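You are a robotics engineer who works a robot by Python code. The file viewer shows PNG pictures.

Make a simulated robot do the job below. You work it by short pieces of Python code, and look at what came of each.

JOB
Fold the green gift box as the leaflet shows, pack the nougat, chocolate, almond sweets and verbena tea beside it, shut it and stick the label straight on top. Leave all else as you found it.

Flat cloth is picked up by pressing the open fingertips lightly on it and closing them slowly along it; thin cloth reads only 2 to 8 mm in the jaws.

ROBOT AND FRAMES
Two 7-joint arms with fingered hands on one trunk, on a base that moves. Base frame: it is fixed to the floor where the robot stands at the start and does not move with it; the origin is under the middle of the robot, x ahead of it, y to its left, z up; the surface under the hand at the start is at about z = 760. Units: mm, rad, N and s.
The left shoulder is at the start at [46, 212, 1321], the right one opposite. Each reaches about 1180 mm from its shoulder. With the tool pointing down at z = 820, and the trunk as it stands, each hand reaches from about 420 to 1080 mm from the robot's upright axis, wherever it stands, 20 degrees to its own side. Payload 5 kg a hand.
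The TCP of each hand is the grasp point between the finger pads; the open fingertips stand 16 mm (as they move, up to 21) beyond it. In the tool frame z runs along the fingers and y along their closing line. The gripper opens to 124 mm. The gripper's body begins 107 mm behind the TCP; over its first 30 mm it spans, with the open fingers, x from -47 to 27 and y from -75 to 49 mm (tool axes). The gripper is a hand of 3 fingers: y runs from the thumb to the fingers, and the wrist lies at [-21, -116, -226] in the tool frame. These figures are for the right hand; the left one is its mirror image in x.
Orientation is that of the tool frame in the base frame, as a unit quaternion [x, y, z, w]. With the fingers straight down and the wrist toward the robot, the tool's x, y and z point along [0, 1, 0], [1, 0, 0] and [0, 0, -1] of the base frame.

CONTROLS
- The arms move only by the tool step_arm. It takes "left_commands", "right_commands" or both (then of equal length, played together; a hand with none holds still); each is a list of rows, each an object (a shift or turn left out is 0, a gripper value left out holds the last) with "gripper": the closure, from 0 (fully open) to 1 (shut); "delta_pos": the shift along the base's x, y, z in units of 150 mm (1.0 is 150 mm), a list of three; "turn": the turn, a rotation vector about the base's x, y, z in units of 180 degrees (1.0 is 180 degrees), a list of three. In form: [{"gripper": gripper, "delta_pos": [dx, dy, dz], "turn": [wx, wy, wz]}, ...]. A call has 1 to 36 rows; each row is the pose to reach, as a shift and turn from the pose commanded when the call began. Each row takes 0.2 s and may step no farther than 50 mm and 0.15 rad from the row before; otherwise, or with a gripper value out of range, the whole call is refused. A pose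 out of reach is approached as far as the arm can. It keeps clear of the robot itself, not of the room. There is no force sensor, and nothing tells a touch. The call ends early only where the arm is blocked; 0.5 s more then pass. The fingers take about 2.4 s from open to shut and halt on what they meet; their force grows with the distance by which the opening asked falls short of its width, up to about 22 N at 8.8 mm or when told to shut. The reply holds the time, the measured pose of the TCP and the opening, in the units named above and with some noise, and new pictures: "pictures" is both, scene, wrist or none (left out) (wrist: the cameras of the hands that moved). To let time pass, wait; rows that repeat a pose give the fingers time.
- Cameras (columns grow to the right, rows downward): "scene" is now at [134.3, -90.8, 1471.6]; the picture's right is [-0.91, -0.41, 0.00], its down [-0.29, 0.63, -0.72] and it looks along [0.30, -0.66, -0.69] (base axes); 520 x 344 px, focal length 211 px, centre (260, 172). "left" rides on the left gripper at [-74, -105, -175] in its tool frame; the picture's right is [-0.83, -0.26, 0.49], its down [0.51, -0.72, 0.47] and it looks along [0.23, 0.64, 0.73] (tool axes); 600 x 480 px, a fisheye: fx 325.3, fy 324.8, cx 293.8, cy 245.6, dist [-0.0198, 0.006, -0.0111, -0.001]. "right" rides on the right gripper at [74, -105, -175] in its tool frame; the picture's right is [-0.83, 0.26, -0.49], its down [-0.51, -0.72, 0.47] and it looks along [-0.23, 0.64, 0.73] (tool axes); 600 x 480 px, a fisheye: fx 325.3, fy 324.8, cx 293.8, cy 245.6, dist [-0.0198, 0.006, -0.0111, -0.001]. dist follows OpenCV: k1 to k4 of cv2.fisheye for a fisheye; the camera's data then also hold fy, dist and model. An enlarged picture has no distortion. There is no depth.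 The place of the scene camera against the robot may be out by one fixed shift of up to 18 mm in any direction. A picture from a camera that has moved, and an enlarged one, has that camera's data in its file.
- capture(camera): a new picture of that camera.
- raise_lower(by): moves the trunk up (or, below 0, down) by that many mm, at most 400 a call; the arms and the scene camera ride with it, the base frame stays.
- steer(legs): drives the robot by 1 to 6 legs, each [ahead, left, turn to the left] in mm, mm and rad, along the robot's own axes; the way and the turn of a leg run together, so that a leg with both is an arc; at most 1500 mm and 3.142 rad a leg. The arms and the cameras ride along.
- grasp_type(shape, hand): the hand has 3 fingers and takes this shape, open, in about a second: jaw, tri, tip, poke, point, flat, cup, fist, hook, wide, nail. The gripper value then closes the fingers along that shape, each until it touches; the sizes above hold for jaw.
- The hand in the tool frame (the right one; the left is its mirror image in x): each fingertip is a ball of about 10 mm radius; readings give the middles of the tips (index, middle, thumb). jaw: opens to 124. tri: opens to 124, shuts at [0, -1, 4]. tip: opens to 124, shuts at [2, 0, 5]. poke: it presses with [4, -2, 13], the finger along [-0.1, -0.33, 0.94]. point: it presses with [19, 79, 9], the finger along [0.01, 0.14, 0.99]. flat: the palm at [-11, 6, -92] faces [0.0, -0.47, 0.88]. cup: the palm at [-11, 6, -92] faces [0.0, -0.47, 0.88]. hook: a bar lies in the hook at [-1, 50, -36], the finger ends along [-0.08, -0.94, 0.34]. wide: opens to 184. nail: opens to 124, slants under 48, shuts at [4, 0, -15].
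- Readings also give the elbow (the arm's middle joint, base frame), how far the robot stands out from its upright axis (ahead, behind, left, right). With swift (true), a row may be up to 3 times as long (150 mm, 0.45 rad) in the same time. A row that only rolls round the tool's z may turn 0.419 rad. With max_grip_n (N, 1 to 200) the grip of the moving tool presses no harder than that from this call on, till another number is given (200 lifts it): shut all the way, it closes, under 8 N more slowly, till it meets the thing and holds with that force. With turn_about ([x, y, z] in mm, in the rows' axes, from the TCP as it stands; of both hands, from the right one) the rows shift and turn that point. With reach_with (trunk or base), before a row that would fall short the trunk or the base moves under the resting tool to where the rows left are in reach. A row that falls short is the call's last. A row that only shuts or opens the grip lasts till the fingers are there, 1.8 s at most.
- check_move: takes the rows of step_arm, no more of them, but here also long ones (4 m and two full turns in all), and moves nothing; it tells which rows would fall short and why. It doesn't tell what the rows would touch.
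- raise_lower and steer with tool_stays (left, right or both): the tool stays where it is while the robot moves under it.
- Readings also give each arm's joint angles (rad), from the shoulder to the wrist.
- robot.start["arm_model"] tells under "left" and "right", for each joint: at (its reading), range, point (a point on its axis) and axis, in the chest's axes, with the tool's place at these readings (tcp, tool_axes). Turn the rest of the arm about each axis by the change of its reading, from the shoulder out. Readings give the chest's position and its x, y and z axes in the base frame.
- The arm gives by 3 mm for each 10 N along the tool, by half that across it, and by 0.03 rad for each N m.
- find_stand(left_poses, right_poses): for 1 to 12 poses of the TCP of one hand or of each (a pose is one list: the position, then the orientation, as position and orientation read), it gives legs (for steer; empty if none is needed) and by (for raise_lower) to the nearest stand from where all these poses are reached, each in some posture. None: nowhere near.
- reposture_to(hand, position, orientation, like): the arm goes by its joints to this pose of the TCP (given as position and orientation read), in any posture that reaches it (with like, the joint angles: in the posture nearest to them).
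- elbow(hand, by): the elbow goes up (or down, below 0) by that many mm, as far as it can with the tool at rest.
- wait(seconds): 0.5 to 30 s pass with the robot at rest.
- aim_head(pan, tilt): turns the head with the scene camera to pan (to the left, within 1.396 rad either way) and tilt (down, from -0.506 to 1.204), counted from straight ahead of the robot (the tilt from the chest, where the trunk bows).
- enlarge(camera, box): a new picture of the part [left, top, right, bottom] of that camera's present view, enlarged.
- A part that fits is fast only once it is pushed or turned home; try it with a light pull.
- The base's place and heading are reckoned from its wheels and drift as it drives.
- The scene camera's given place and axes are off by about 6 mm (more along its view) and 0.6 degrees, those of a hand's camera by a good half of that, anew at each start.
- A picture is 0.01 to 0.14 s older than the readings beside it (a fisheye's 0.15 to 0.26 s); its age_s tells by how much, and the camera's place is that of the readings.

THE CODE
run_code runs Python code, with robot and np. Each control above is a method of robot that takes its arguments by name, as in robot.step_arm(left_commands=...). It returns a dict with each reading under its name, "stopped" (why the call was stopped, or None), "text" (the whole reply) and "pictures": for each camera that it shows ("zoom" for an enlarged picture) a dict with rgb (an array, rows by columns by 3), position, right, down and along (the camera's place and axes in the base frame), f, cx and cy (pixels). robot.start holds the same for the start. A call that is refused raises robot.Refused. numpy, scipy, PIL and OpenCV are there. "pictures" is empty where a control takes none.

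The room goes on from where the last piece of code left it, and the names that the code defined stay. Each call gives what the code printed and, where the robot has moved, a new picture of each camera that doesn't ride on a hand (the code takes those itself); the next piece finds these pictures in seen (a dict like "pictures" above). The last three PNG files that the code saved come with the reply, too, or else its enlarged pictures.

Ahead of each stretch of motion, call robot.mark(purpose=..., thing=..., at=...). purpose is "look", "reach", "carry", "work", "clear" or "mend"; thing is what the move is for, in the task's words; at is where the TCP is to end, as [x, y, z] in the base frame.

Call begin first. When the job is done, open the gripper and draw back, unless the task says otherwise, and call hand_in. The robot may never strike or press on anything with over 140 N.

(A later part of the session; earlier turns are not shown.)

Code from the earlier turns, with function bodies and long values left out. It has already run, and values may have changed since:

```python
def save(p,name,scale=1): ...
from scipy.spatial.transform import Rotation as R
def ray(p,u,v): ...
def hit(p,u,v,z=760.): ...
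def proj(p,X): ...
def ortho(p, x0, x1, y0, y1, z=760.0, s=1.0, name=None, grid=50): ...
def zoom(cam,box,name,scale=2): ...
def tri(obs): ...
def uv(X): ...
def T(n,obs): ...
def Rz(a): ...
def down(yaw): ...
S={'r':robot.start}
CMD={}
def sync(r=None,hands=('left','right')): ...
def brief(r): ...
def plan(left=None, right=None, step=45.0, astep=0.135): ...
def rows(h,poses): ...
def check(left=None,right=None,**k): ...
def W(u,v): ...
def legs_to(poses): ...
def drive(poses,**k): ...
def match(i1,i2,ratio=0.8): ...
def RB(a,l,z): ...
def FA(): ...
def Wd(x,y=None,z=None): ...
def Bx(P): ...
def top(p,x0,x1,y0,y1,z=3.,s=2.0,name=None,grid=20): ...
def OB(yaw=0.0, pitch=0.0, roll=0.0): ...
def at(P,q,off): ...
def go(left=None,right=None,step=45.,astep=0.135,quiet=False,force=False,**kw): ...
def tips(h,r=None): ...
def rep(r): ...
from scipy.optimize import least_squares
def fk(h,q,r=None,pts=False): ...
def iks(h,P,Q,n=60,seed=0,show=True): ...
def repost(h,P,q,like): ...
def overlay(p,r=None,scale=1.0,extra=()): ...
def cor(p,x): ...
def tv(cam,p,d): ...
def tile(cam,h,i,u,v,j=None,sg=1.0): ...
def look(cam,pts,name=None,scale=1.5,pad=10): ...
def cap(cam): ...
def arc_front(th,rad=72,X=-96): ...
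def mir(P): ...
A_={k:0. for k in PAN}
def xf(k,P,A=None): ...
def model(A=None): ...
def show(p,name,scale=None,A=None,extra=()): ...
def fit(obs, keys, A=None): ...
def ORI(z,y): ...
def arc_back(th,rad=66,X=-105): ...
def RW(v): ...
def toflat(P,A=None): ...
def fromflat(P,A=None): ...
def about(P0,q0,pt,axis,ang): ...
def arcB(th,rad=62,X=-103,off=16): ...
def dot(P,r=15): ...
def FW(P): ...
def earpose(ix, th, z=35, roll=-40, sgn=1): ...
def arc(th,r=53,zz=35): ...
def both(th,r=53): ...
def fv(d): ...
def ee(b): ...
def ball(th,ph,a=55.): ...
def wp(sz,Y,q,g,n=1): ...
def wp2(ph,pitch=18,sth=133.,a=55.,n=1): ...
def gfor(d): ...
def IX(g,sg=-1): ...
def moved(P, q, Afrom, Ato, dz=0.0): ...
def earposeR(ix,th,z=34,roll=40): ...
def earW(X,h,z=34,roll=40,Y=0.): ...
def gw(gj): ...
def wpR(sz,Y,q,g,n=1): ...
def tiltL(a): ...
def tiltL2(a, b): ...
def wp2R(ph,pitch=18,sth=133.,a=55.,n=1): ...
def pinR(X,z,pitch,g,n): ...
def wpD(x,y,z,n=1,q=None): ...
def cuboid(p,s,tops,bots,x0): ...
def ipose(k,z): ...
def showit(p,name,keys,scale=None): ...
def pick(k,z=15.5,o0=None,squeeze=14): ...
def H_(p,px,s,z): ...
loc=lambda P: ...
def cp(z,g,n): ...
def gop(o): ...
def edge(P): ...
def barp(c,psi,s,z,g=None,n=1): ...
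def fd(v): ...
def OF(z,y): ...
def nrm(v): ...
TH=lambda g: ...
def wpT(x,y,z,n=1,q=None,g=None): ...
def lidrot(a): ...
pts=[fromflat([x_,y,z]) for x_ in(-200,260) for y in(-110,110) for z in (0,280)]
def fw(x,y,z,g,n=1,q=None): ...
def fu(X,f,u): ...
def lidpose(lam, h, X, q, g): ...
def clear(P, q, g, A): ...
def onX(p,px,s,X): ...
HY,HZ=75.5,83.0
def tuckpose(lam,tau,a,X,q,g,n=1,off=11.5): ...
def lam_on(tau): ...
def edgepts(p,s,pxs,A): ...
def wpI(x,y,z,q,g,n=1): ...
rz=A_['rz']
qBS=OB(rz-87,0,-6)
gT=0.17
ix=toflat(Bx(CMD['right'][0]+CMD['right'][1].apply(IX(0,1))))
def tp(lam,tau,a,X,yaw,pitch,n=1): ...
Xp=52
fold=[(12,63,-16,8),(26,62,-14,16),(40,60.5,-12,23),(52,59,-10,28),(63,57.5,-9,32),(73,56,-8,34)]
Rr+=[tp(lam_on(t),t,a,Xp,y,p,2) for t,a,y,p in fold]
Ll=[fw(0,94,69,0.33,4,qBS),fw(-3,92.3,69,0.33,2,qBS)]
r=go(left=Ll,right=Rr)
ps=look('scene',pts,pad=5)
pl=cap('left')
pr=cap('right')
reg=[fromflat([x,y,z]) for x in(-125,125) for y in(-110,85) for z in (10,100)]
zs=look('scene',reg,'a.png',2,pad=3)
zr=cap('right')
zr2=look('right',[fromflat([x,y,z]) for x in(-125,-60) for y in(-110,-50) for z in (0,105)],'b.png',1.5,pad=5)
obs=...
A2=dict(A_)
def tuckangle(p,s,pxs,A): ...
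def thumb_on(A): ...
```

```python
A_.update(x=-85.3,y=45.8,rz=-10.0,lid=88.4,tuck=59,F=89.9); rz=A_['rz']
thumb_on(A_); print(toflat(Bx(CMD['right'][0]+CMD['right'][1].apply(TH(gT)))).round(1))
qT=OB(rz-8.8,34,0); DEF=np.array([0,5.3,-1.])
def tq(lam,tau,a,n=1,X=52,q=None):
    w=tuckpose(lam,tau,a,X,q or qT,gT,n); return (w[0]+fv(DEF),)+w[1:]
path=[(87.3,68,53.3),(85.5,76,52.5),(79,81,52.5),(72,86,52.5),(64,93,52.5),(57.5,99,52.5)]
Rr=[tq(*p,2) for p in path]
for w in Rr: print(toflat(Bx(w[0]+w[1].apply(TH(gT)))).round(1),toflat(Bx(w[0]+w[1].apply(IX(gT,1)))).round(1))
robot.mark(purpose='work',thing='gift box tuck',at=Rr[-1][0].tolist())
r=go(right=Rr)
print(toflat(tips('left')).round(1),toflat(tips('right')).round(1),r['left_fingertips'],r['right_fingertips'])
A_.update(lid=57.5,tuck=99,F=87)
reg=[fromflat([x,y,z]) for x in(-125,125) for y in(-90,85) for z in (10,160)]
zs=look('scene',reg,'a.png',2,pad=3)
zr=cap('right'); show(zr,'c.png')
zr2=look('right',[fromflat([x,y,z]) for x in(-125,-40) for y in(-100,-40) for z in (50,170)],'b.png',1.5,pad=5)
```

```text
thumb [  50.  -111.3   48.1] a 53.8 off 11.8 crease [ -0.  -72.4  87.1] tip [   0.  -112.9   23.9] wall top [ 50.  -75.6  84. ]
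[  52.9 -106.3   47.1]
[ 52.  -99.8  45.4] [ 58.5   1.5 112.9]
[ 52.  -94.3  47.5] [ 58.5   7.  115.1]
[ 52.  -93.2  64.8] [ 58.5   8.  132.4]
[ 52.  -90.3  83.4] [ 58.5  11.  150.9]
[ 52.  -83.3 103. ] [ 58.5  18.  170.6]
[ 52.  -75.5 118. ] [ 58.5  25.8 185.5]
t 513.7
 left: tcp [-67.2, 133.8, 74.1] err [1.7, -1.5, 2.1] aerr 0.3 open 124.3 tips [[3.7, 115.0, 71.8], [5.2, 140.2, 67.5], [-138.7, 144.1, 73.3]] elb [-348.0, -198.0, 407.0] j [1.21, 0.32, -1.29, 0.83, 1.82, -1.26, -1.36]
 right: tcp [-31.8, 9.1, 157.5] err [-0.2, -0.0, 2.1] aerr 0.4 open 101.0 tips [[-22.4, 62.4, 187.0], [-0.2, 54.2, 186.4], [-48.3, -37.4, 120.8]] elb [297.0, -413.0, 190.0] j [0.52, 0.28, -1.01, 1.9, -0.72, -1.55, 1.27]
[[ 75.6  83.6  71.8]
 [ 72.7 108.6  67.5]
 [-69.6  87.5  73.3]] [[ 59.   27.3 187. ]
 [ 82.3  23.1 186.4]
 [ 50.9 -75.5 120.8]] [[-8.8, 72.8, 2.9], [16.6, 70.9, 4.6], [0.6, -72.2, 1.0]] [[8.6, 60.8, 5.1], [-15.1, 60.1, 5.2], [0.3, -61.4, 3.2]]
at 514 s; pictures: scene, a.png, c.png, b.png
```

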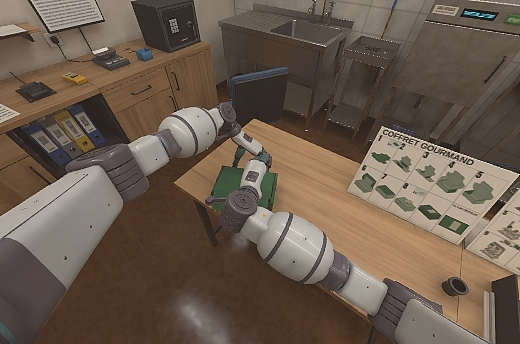

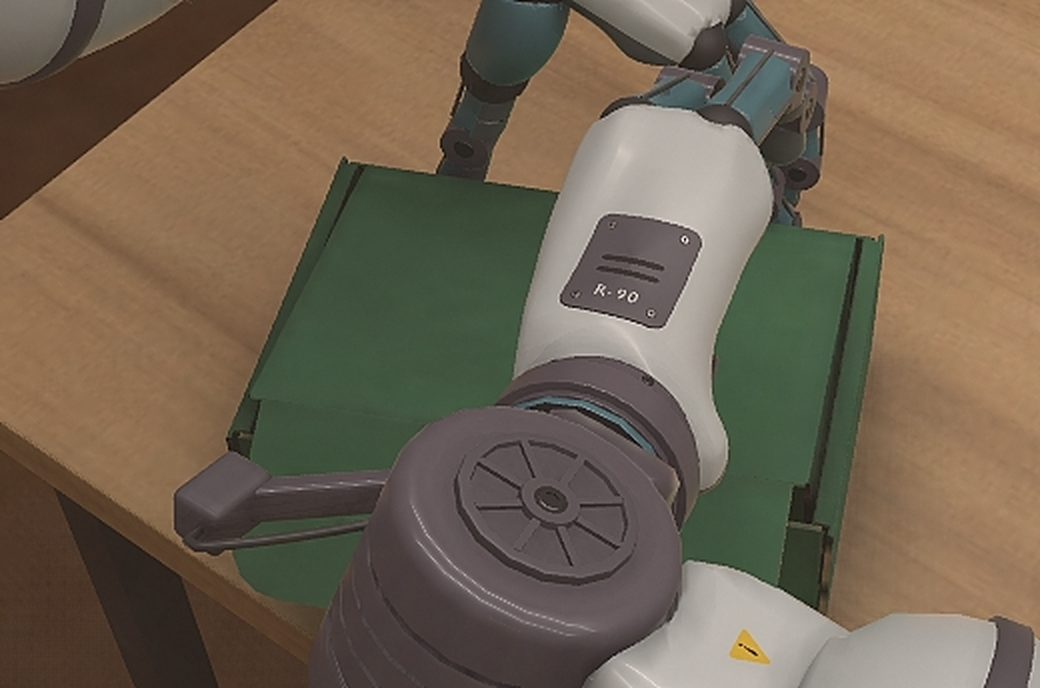

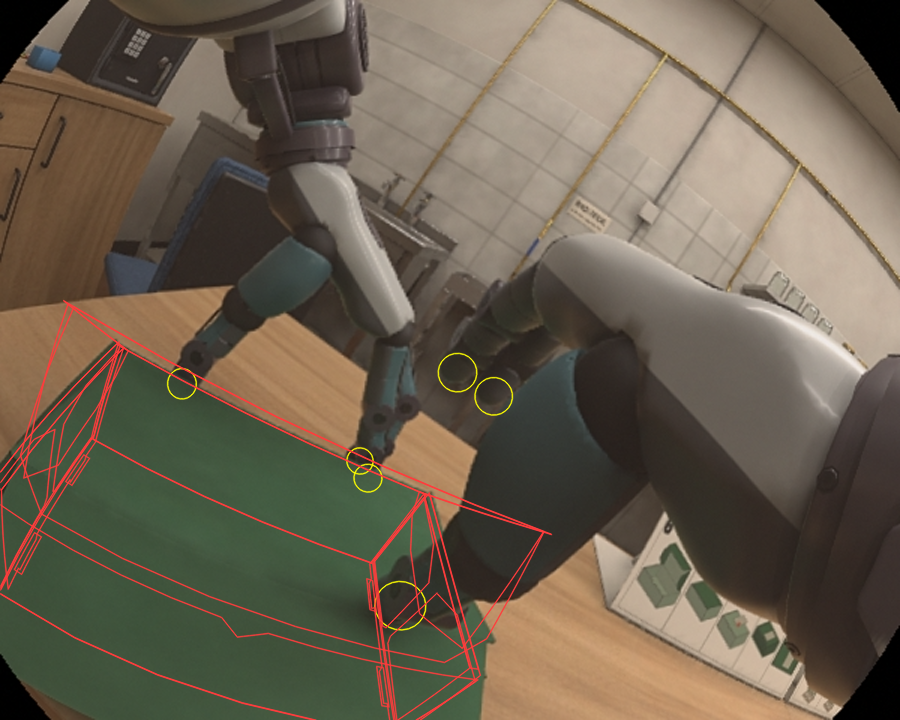

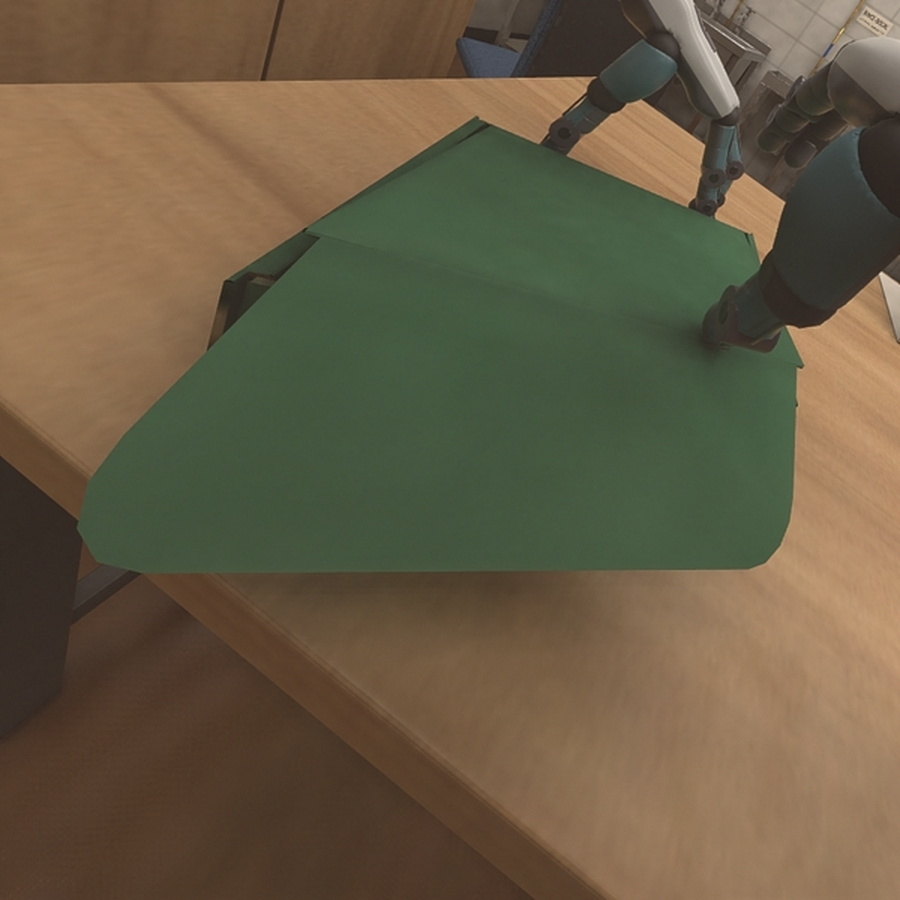

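```python
obs=[(zs,2,(344,157),'SL',(-201,77,-1)),(zs,2,(226,441),'SL',(-201,-77,-1)),(zs,2,(884,236),'SR',(201,77,-1)),(zs,2,(837,526),'SR',(201,-77,-1)),(zs,2,(249,399),'lid',(-110,304,-1)),(zs,2,(806,486),'lid',(110,304,-1)),(zs,2,(364,165),'lid',(-110,156,-1)),
(zr2,1.5,(478,117),'SL',(-201,77,-1)),(zr2,1.5,(223,281),'SL',(-201,-77,-1)),(zr2,1.5,(305,234),'lid',(-110,304,-1)),(zr2,1.5,(803,366),'lid',(110,304,-1)),(zr2,1.5,(490,124),'lid',(-110,156,-1)),(zr2,1.5,(254,281),'F',(-117,-157,-1)),(zs,2,(823,529),'F',(117,-157,-1))]
A2=dict(A_,lid=80,tuck=25); fit(obs,['x','y','rz','lid','F'],A2)
print(tuckangle(zs,2,[(300,603)],A2),tuckangle(zr2,1.5,[(200,573),(450,571),(740,569)],A2))
for tau in (25,): thumb_on(dict(A2,tuck=tau))
print(toflat(tips('left'),A2).round(1))
t=toflat(tips('right'))[2]
z1=look('left',[fromflat(t+d) for d in ([-20,-60,-25],[20,25,70],[20,-60,70])],'b.png',1.5,pad=10)
save(cap('left'),'a.png',1.5)
```

```text
{'x': -84.9, 'y': 44.2, 'rz': -9.8, 'lid': 81.4, 'F': 90.7} res [1.8 1.9 2.5 3.8 0.7 1.6 1.1 0.9 2.3 0.5 1.8 1.7 0.6 1. ]
[[26.9, -70.7]] [[16.3, -69.8], [16.1, -25.1], [15.8, 62.2]]
thumb [ 50.1 -74.1 120.8] a -1.3 off 16.0 crease [ -0.  -70.8 105.1] tip [   0.  -142.8   83.9] wall top [ 50.  -74.5  84. ]
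[[ 75.2  85.   71.8]
 [ 72.4 110.   67.5]
 [-70.   89.3  73.3]]
at 514 s; pictures: b.png, a.png
```

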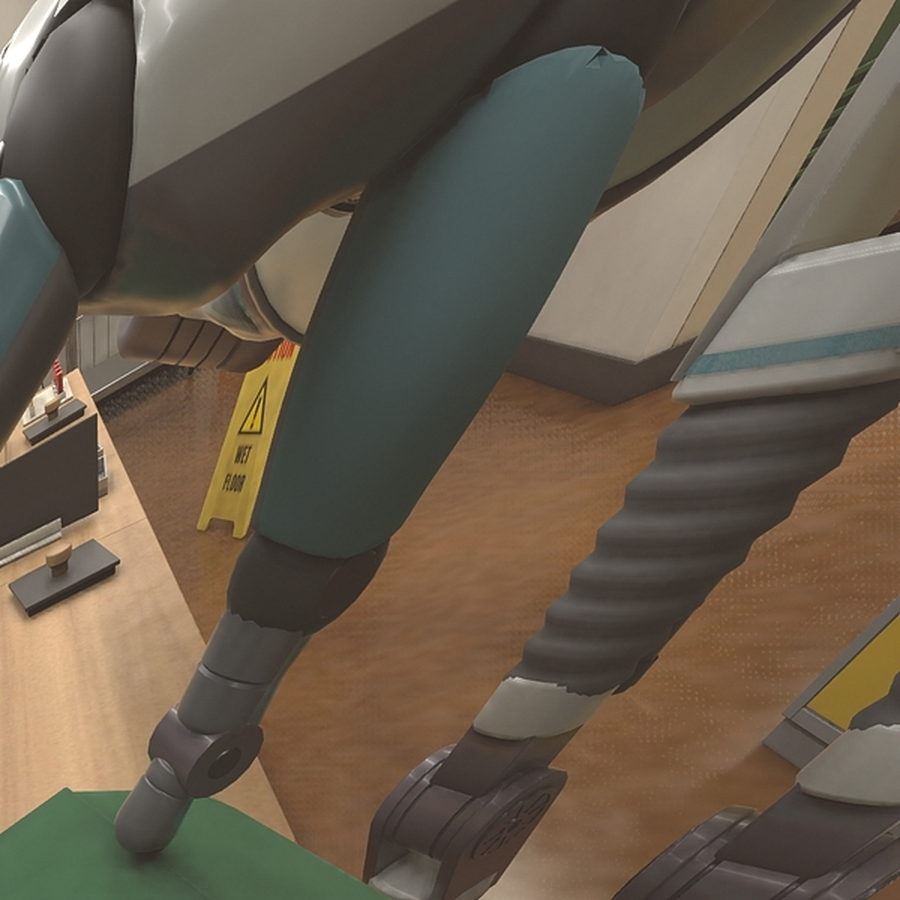

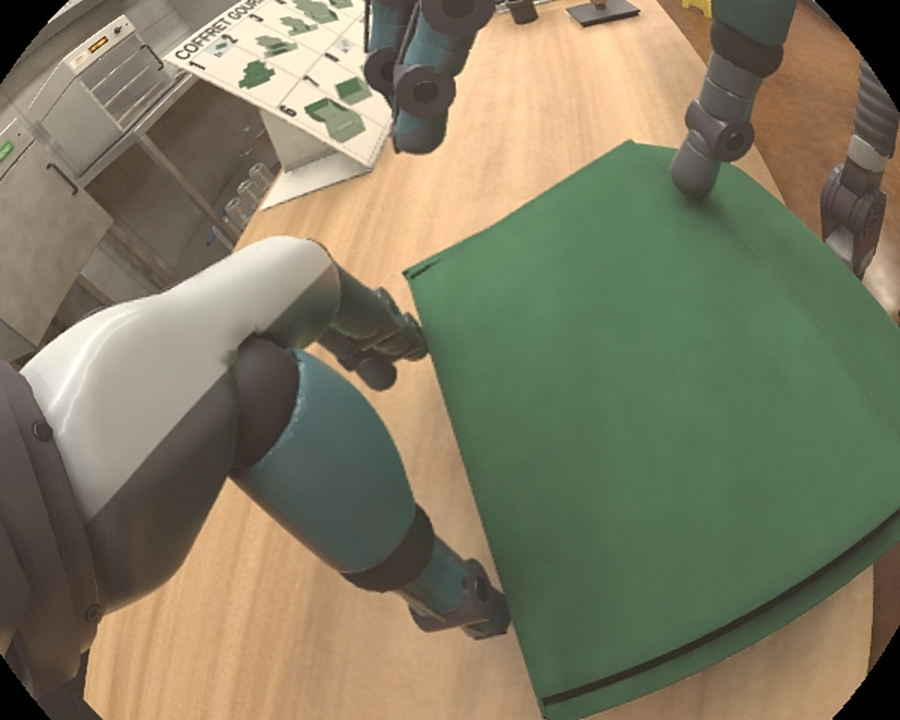

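```python
Pr=np.array(S['r']['right_position']); qr=R.from_quat(S['r']['right_orientation'])
def intool(p,px,s,x=0.):
    d=qr.inv().apply(ray(p,(px[0]+.5)/s-.5,(px[1]+.5)/s-.5)); o=qr.inv().apply(np.array(p['position'])-Pr); return o+d*(x-o[0])/d[0]
for nm,px in dict(ball=(143,826),ipface=(224,764),ip=(205,752),mcp=(308,580),thenar=(520,150),inner1=(135,790),inner2=(150,755),inner3=(195,670),inner4=(255,510),inner5=(330,260)).items(): print(nm,intool(z1,px,1.5,12. if nm=='ipface' else 0.).round(1))
print(S['r']['right_fingertips'])
```

```text
ball [  0.  -61.3   8. ]
ipface [ 12.  -64.5 -19.2]
ip [  0.  -65.8 -18.1]
mcp [  0.  -61.7 -59.7]
thenar [   0.   -47.8 -113.2]
inner1 [  0.  -49.4  -3.6]
inner2 [  0.  -47.1 -14.6]
inner3 [  0.  -45.1 -37.6]
inner4 [  0.  -36.1 -68.2]
inner5 [  0.  -23.3 -98.5]
[[8.6, 60.8, 5.1], [-15.1, 60.1, 5.2], [0.3, -61.4, 3.2]]
at 514 s; pictures: none, as the robot has not moved
```

```python
A_.update(x=-85.0,y=43.8,rz=-9.8,lid=81.4,tuck=16,F=90.7); rz=A_['rz']
TH0=np.array([-0.3,-72.5,2.])
def wb(f,u,q,n=1,X=55,g=0.): return (at(fromflat(fu(X,f,u)),q,TH0 if g==0 else TH(g))-[0,0,2.],q,g,n)
def tipfu(lam,tau):
    l,t=np.radians([lam,lam+tau]); return np.array([148*np.sin(l)+75*np.sin(t),148*np.cos(l)+75*np.cos(t)])
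qE=OB(rz-6,19,0)
st=[(81.4,16,0),(77,32,2),(71,47,3),(65,62,4),(60,77,4),(56,93,4)]
push=[wb(*(tipfu(l,t)+[7.5-d,-11.5]),qE,2) for l,t,d in st]
for (l,t,d),w in zip(st,push):
    c=toflat(Bx(w[0]+w[1].apply([8.8,70,4.7])))+[0,0,2]; L=np.radians(l)
    print(l,t,toflat(Bx(w[0]+w[1].apply(TH0))).round(1),c.round(1),'finger over lid',round((c[2]-HZ)*np.sin(L)-(HY-c[1])*np.cos(L)-11,1))
Rr=[wb(200,46,OB(rz-8,28,0),2),wb(238,30,OB(rz-6,21,0),2),wb(237,3,qE,2)]+push
qBS=OB(rz-85.8,0,-6)
Ll=[fw(-1,93.5,73,0.33,2,qBS),fw(-1,93.5,77,0.33,2,qBS),fw(-1,92.3,77,0.33,2,qBS),None,None,fw(-1,92.3,75,0.33,2,qBS),fw(-1,92.3,73.5,0.33,2,qBS)]
print(toflat(Bx(CMD['left'][0])).round(1),toflat(Bx(Ll[2][0])).round(1),[toflat(Bx(Ll[2][0]+qBS.apply(t))).round(1) for t in ([-8.8,70,4],[0,-72,2])])
robot.mark(purpose='work',thing='gift box tuck',at=Rr[-1][0].tolist())
r=go(left=Ll,right=Rr)
print(toflat(tips('left')).round(1),toflat(tips('right')).round(1),r['left_fingertips'],r['right_fingertips'])
A_.update(lid=56,tuck=93)
reg=[fromflat([x,y,z]) for x in(-125,125) for y in(-90,85) for z in (10,160)]
zs=look('scene',reg,'a.png',2,pad=3)
zr=cap('right'); show(zr,'c.png')
zl=cap('left'); show(zl,'b.png')
```

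```text
81.4 16 [  55.  -152.7   82. ] [ 60.1 -16.9 127.8] finger over lid 19.5
77 32 [  55.  -145.1   78.4] [ 60.1  -9.3 124.2] finger over lid 10.1
71 47 [  55.  -135.2   82.5] [ 60.1   0.7 128.3] finger over lid 7.5
65 62 [  55.  -122.    86.9] [ 60.1  13.8 132.8] finger over lid 8.0
60 77 [  55.  -107.3   88.6] [ 60.1  28.5 134.5] finger over lid 10.1
56 93 [ 55.  -89.3  88. ] [ 60.1  46.5 133.8] finger over lid 14.9
[ 0.3 92.9 72. ] [-1.  92.6 80. ] [array([69.5, 88.6, 76.9]), array([-72.8,  87.1,  78. ])]
t 517.8
 left: tcp [-70.3, 134.6, 79.0] err [-0.1, -0.7, 2.5] aerr 0.4 open 124.3 tips [[-1.1, 119.3, 75.3], [1.8, 143.5, 72.3], [-142.1, 142.2, 78.4]] elb [-356.0, -200.0, 409.0] j [1.21, 0.34, -1.29, 0.86, 1.81, -1.24, -1.32]
 right: tcp [-28.7, 10.9, 115.4] err [-0.9, -0.9, 1.9] aerr 0.5 open 120.8 tips [[-17.2, 79.6, 134.3], [5.4, 73.6, 133.3], [-47.1, -55.3, 90.3]] elb [299.0, -417.0, 193.0] j [0.52, 0.27, -0.91, 1.87, -0.42, -1.52, 1.16]
[[ 69.8  88.7  75.3]
 [ 68.5 113.   72.3]
 [-73.   87.3  78.4]] [[ 60.7  46.8 134.3]
 [ 84.   44.8 133.3]
 [ 54.3 -91.2  90.3]] [[-7.9, 70.4, 4.1], [16.6, 70.9, 4.6], [0.6, -72.2, 1.0]] [[7.6, 71.6, 4.0], [-15.8, 71.7, 5.1], [-0.4, -73.1, 2.0]]
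at 518 s; pictures: scene, a.png, c.png, b.png
```

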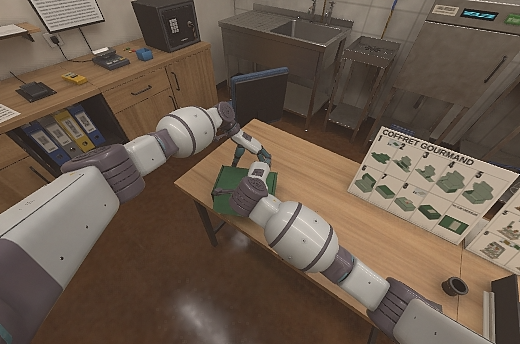

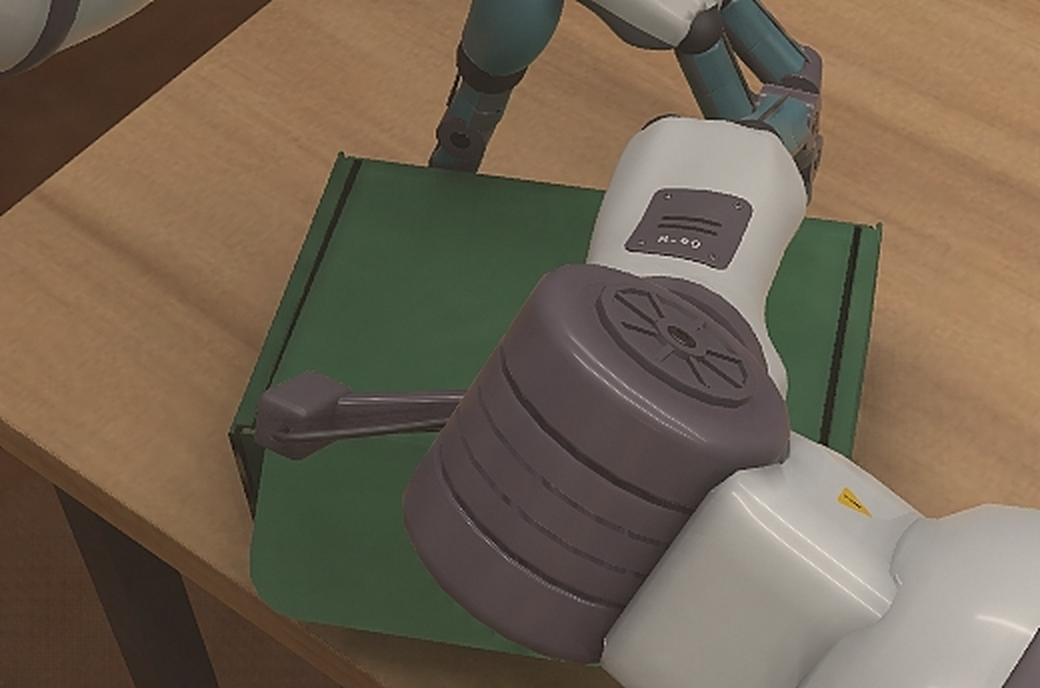

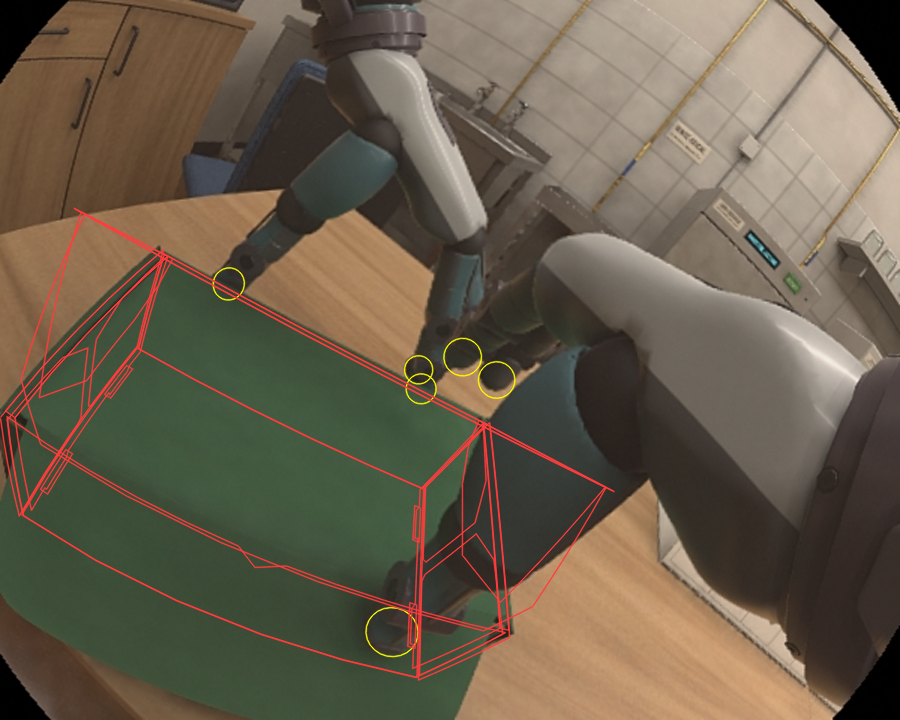

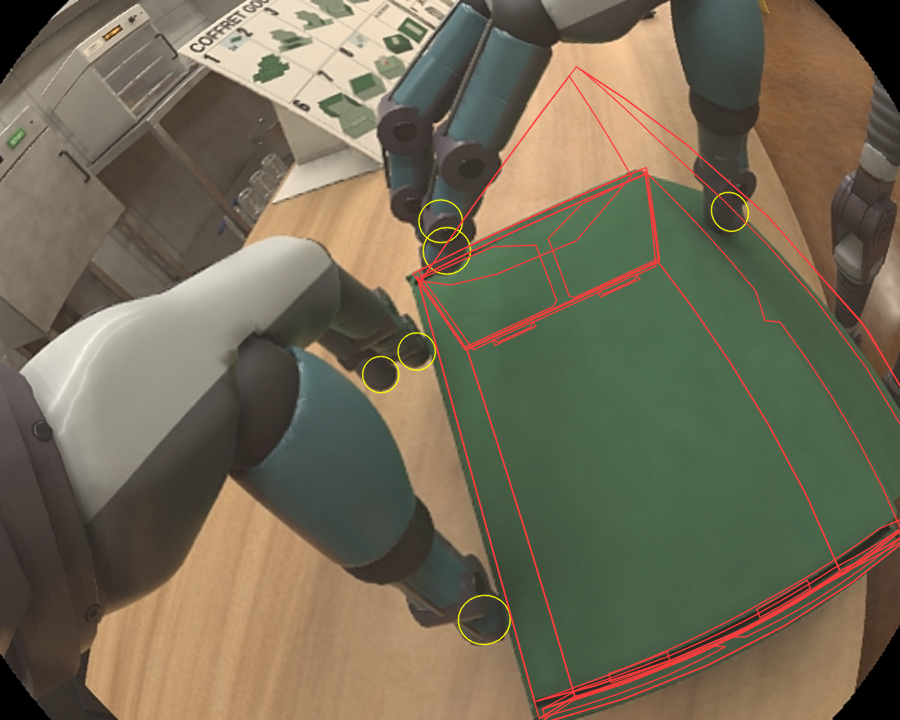

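```python
zr2=look('right',[fromflat([x,y,z]) for x in(-125,20) for y in(-150,-60) for z in (50,90)],'b.png',1.5,pad=5)
zs2=look('scene',[fromflat([x,y,z]) for x in(-125,40) for y in(-150,-50) for z in (50,90)],'a.png',2,pad=3)
save(zr,'c.png',2)
print(toflat(Bx(zr['position'])).round(),toflat(Bx(zs2['position'])).round())
```

```text
[ -29. -168.  250.] [ 154. -512.  759.]
at 518 s; pictures: b.png, a.png, c.png
```

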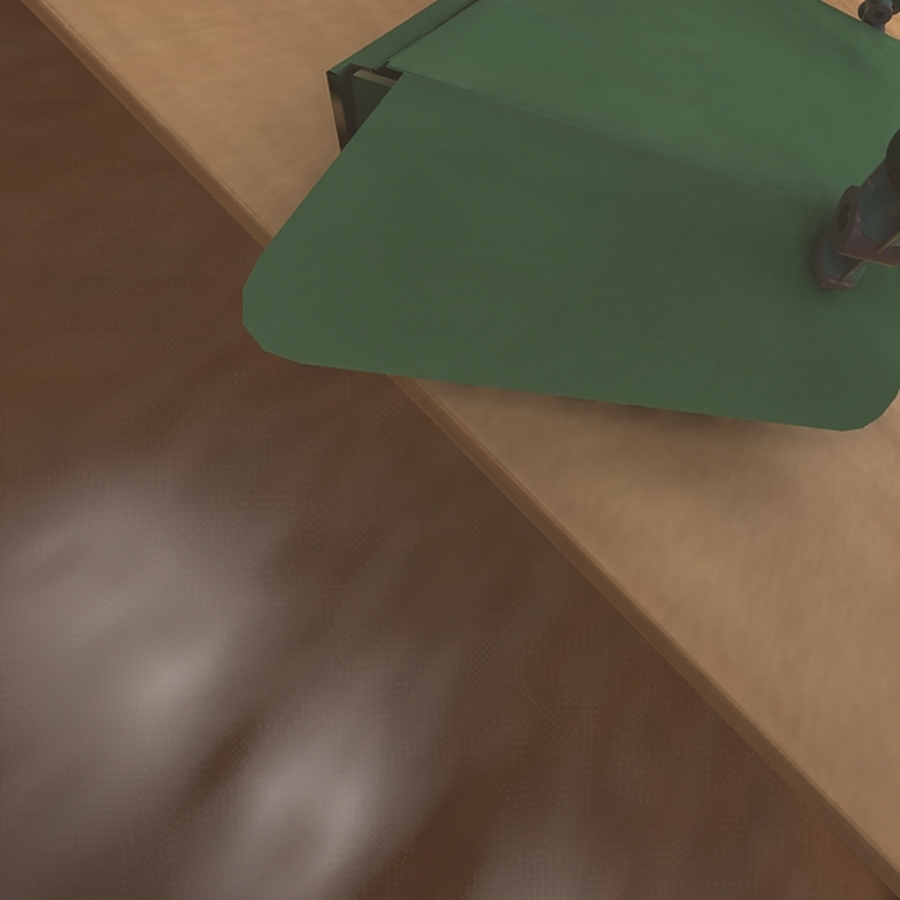

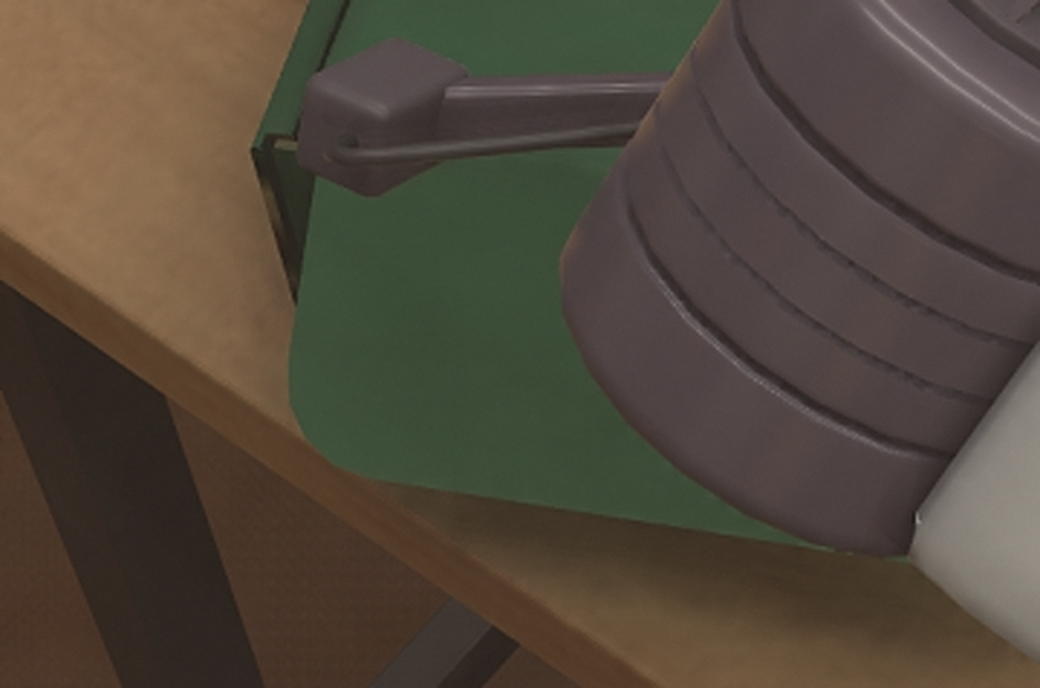

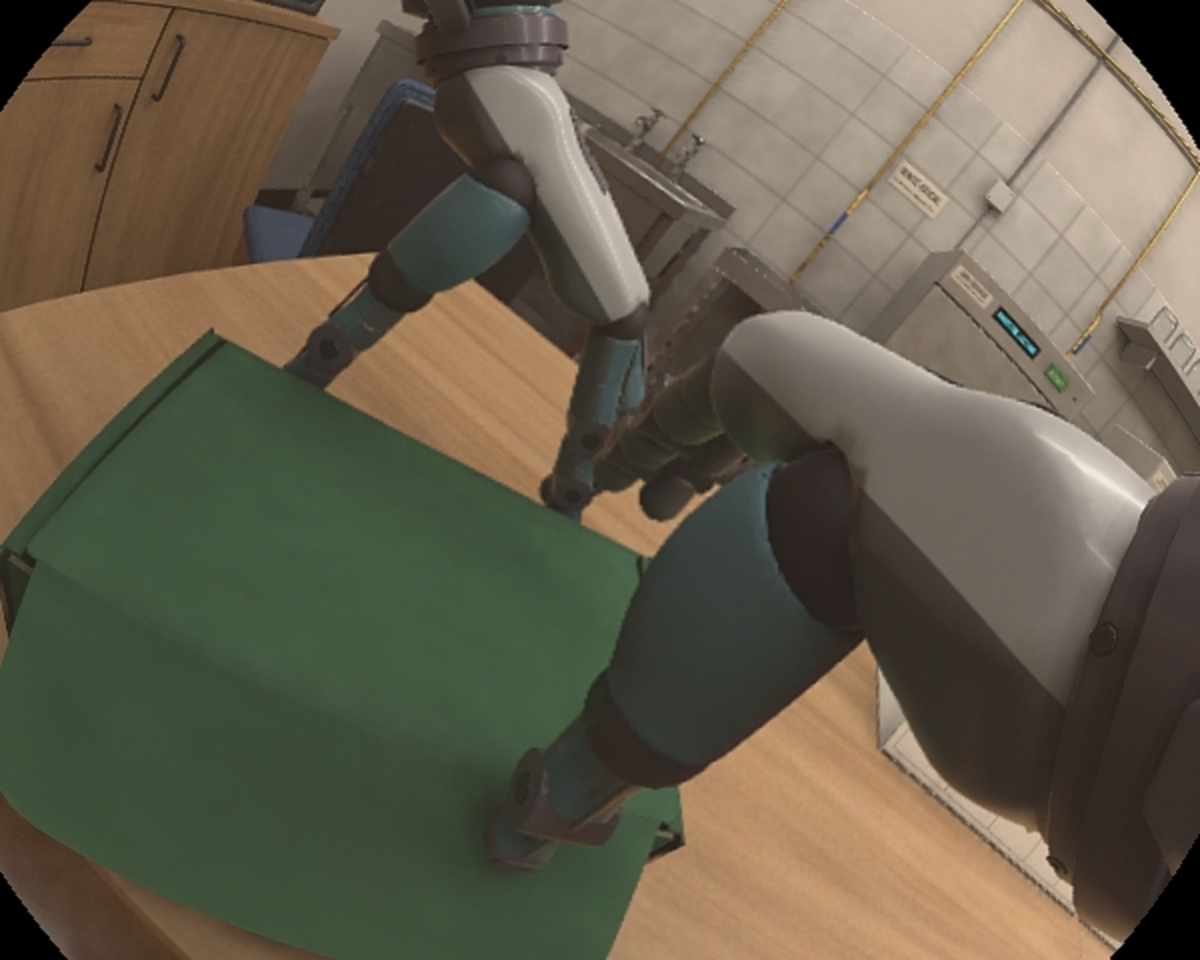

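```python
obs=[(zs,2,(341,152),'SL',(-201,77,-1)),(zs,2,(229,434),'SL',(-201,-77,-1)),(zs,2,(882,224),'SR',(201,77,-1)),(zs,2,(361,159),'lid',(-110,156,-1)),
(zr,2,(212,330),'SL',(-201,77,-1)),(zr2,1.5,(327,72),'SL',(-201,-77,-1)),(zr2,1.5,(386,66),'lid',(-110,304,-1)),(zr,2,(684,840),'SR',(201,-77,-1)),(zr,2,(225,340),'lid',(-110,156,-1)),(zr2,1.5,(354,75),'F',(-117,-157,-1))]
A2=dict(A_,lid=88,tuck=25); fit(obs,['x','y','rz','lid','F'],A2)
def onXA(p,px,s,X,A):
    d=ray(p,(px[0]+.5)/s-.5,(px[1]+.5)/s-.5); o=toflat(Bx(p['position']),A); e=toflat(Bx(np.array(p['position'])+d),A)-o
    return o+e*(X-o[0])/e[0]
for p,s,pxs,X in ((zr2,1.5,[(402,73),(343,150),(258,260)],-105),(zs2,2,[(315,180),(303,270),(292,350)],-105),(zr,2,[(661,822),(635,890),(607,955)],105)):
    P=np.array([onXA(p,px,s,X,A2) for px in pxs]); d=P[-1]-P[0]; print(P.round(1).tolist(),'theta',round(90+np.degrees(np.arctan2(-d[2],-d[1])),1))
print(tuckangle(zr2,1.5,[(320,365),(600,399),(830,429)],A2),tuckangle(zs2,2,[(400,484),(700,528)],A2))
for tau in (20,25,30): thumb_on(dict(A2,tuck=tau))
```

```text
{'x': -85.6, 'y': 46.0, 'rz': -9.1, 'lid': 88.6, 'F': 89.9} res [2.  0.9 2.9 1.4 0.8 1.8 1.  1.4 2.  1. ]
[[-105.0, -75.2, 90.2], [-105.0, -93.8, 74.6], [-105.0, -117.1, 55.6]] theta 129.5
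[[-105.0, -80.4, 82.2], [-105.0, -96.0, 69.3], [-105.0, -110.0, 58.1]] theta 129.1
[[105.0, -75.3, 92.3], [105.0, -95.9, 76.3], [105.0, -116.8, 59.2]] theta 128.6
[[37.7, -79.0], [38.4, -6.9], [38.3, 80.2]] [[14.2, -67.2], [13.5, -1.3]]
thumb [ 54.1 -93.9  90.3] a 19.1 off 10.4 crease [  0.  -72.5  86.6] tip [  -0.  -143.5   62.7] wall top [ 50.  -75.6  84. ]
thumb [ 54.1 -93.9  90.3] a 18.1 off 12.0 crease [  0.  -72.5  86.6] tip [  -0.  -141.2   56.6] wall top [ 50.  -75.6  84. ]
thumb [ 54.1 -93.9  90.3] a 17.0 off 13.6 crease [  0.  -72.5  86.6] tip [  -0.  -138.3   50.7] wall top [ 50.  -75.6  84. ]
at 518 s; pictures: none, as the robot has not moved
```

```python
A_.update(x=-85.6,y=45.3,rz=-9.1,lid=88.6,tuck=40,F=89.9); rz=A_['rz']
def we(lam,tau,p,d,n=2,s=10.5):
    pr_=np.radians(p); b=tipfu(lam,tau)+11*np.array([np.cos(pr_),-np.sin(pr_)])+s*np.array([-np.sin(pr_),-np.cos(pr_)])-[d,0]
    return wb(*b,OB(rz-6.5,p,0),n)
st=[(88.6,40,35,0),(85,50,34.5,1.5),(79,60,33.5,2.5),(72,70,30,3),(64,81,25,3),(56,93,20,3)]
push=[we(*s) for s in st]
for (l,t,p,d),w in zip(st,push):
    c=toflat(Bx(w[0]+w[1].apply([8.8,70,4.7])))+[0,0,2]; L=np.radians(l)
    print(l,t,toflat(Bx(w[0]+w[1].apply(TH0))).round(1),c.round(1),'finger over lid',round((c[2]-HZ)*np.sin(L)-(HY-c[1])*np.cos(L)-11,1))
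Rr=[wb(208,-8,OB(rz-6.5,28,0),2),wb(227,-36,OB(rz-6.5,35,0),1),wb(222,-60,OB(rz-6.5,36,0),2)]+push[:4]
PLb=CMD['left'][0].copy()
Ll=[(PLb+[0,0,2],None,0.33),(PLb+[0,0,4],None,0.33),None,None,None,(PLb+[0,0,2],None,0.33),(PLb,None,0.33)]
robot.mark(purpose='work',thing='gift box tuck',at=Rr[-1][0].tolist())
r=go(left=Ll,right=Rr)
print(toflat(tips('left')).round(1),toflat(tips('right')).round(1),r['left_fingertips'],r['right_fingertips'])
A_.update(lid=72,tuck=70)
reg=[fromflat([x,y,z]) for x in(-125,125) for y in(-110,85) for z in (10,140)]
zs=look('scene',reg,'a.png',2,pad=3)
zr=cap('right'); show(zr,'c.png')
zl=cap('left'); show(zl,'b.png')
```

```text
88.6 40 [  55.  -134.1   22.9] [ 59.3 -15.5 104.4] finger over lid 8.2
85 50 [  55.  -126.6   26. ] [ 59.4  -7.4 106.5] finger over lid 5.2
79 60 [  55.  -119.9   37.8] [ 59.6   0.7 116.2] finger over lid 7.3
72 70 [  55.  -112.7   53. ] [ 60.1  12.3 124. ] finger over lid 8.4
64 81 [  55.  -103.1   70.3] [ 60.7  27.4 130.1] finger over lid 10.2
56 93 [ 55.  -89.6  85.8] [ 61.2  45.4 134. ] finger over lid 14.5
t 520.9
 left: tcp [-70.4, 134.9, 80.3] err [-0.1, -0.4, 3.8] aerr 0.2 open 114.7 tips [[0.2, 120.0, 76.7], [1.7, 144.1, 73.9], [-139.2, 141.3, 78.5]] elb [-356.0, -200.0, 409.0] j [1.21, 0.34, -1.28, 0.86, 1.81, -1.25, -1.32]
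 right: tcp [-33.6, -16.4, 94.9] err [-0.8, -1.3, 3.9] aerr 0.5 open 118.2 tips [[-24.9, 46.1, 126.7], [-0.9, 40.1, 126.5], [-49.5, -76.2, 56.8]] elb [315.0, -444.0, 183.0] j [0.45, 0.31, -1.03, 1.86, -0.7, -1.45, 1.32]
[[ 73.   87.3  76.7]
 [ 70.6 111.4  73.9]
 [-68.1  86.4  78.5]] [[  59.8   10.4  126.7]
 [  84.5    8.3  126.5]
 [  54.9 -114.2   56.8]] [[-7.7, 71.7, 4.3], [16.6, 70.9, 4.6], [0.1, -69.1, 2.0]] [[8.1, 70.1, 4.1], [-16.6, 70.5, 4.7], [-0.5, -72.6, 1.7]]
at 524 s; pictures: scene, a.png, c.png, b.png
```

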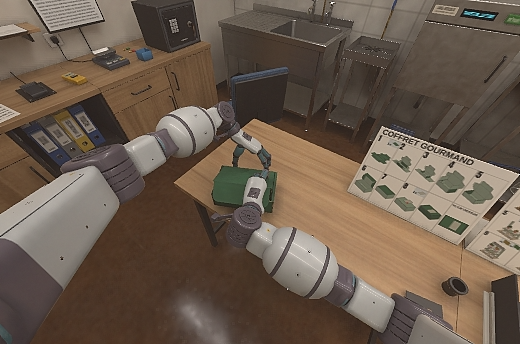

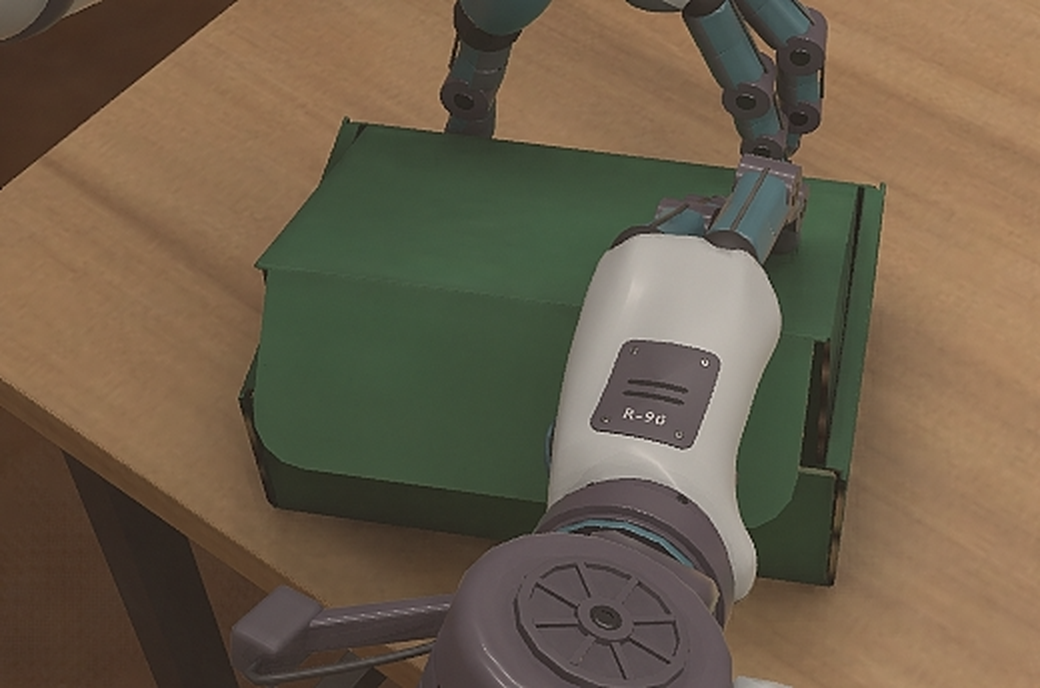

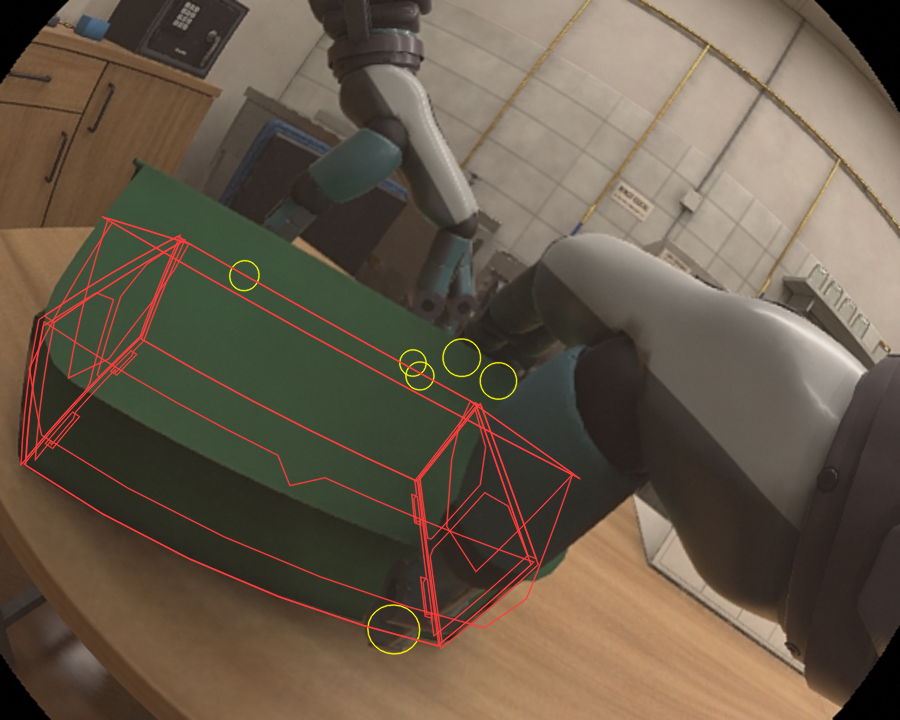

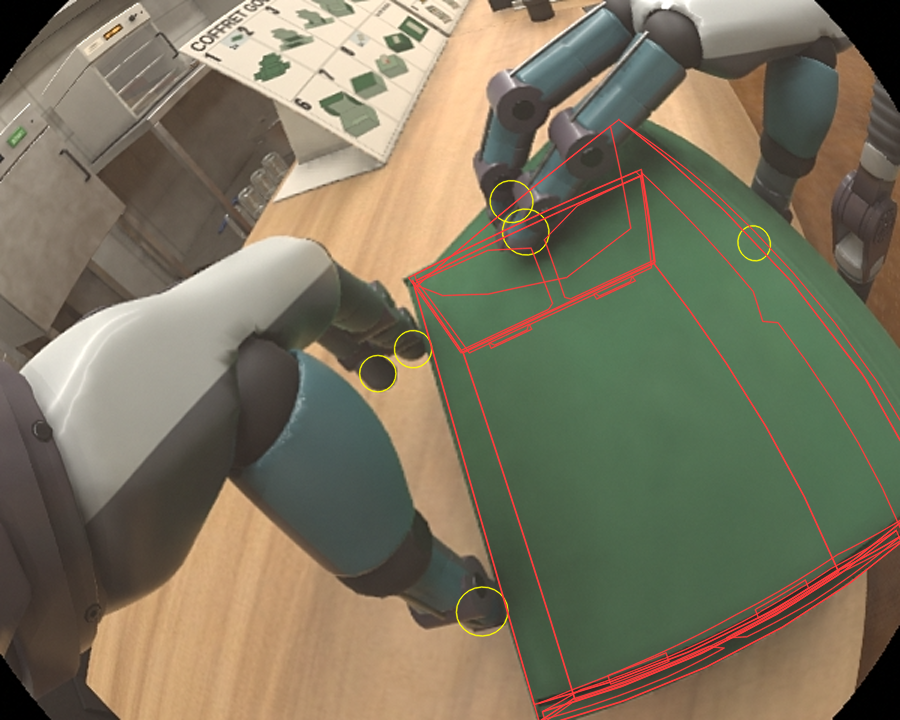

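```python
zr2=look('right',[fromflat([x,y,z]) for x in(-125,-40) for y in(-125,-50) for z in (50,150)],'b.png',1.5,pad=5)
zr3=look('right',[fromflat([x,y,z]) for x in(20,110) for y in(-140,-90) for z in (45,110)],'c.png',1.5,pad=5)
obs=[(zs,2,(346,118),'SL',(-201,77,-1)),(zs,2,(239,401),'SL',(-201,-77,-1)),(zs,2,(885,185),'SR',(201,77,-1)),(zs,2,(850,476),'SR',(201,-77,-1)),(zs,2,(831,585),'base',(119,-77,-1)),(zs,2,(274,507),'base',(-119,-77,-1)),(zs,2,(255,265),'lid',(-110,304,-1)),(zs,2,(831,337),'lid',(110,304,-1)),(zs,2,(835,475),'F',(117,-157,-1))]
A2=dict(A_); fit(obs,['x','y','rz','lid','F'],A2)
P=np.array([onXA(zs,px,2,-105,A2) for px in [(268,272),(262,335),(254,410)]]); d=P[-1]-P[0]; print(P.round(1).tolist(),'theta',round(90+np.degrees(np.arctan2(-d[2],-d[1])),1))
print(tuckangle(zs,2,[(320,470),(530,500)],A2))
```

```text
{'x': -83.8, 'y': 48.6, 'rz': -8.5, 'lid': 64.6, 'F': 90.2} res [1.6 2.3 1.8 3.3 0.6 3.3 0.5 1.1 0.4]
[[-105.0, -59.4, 146.4], [-105.0, -76.7, 129.3], [-105.0, -98.0, 109.6]] theta 133.6
[[72.8, -78.2], [70.5, 4.9]]
at 528 s; pictures: b.png, c.png
```

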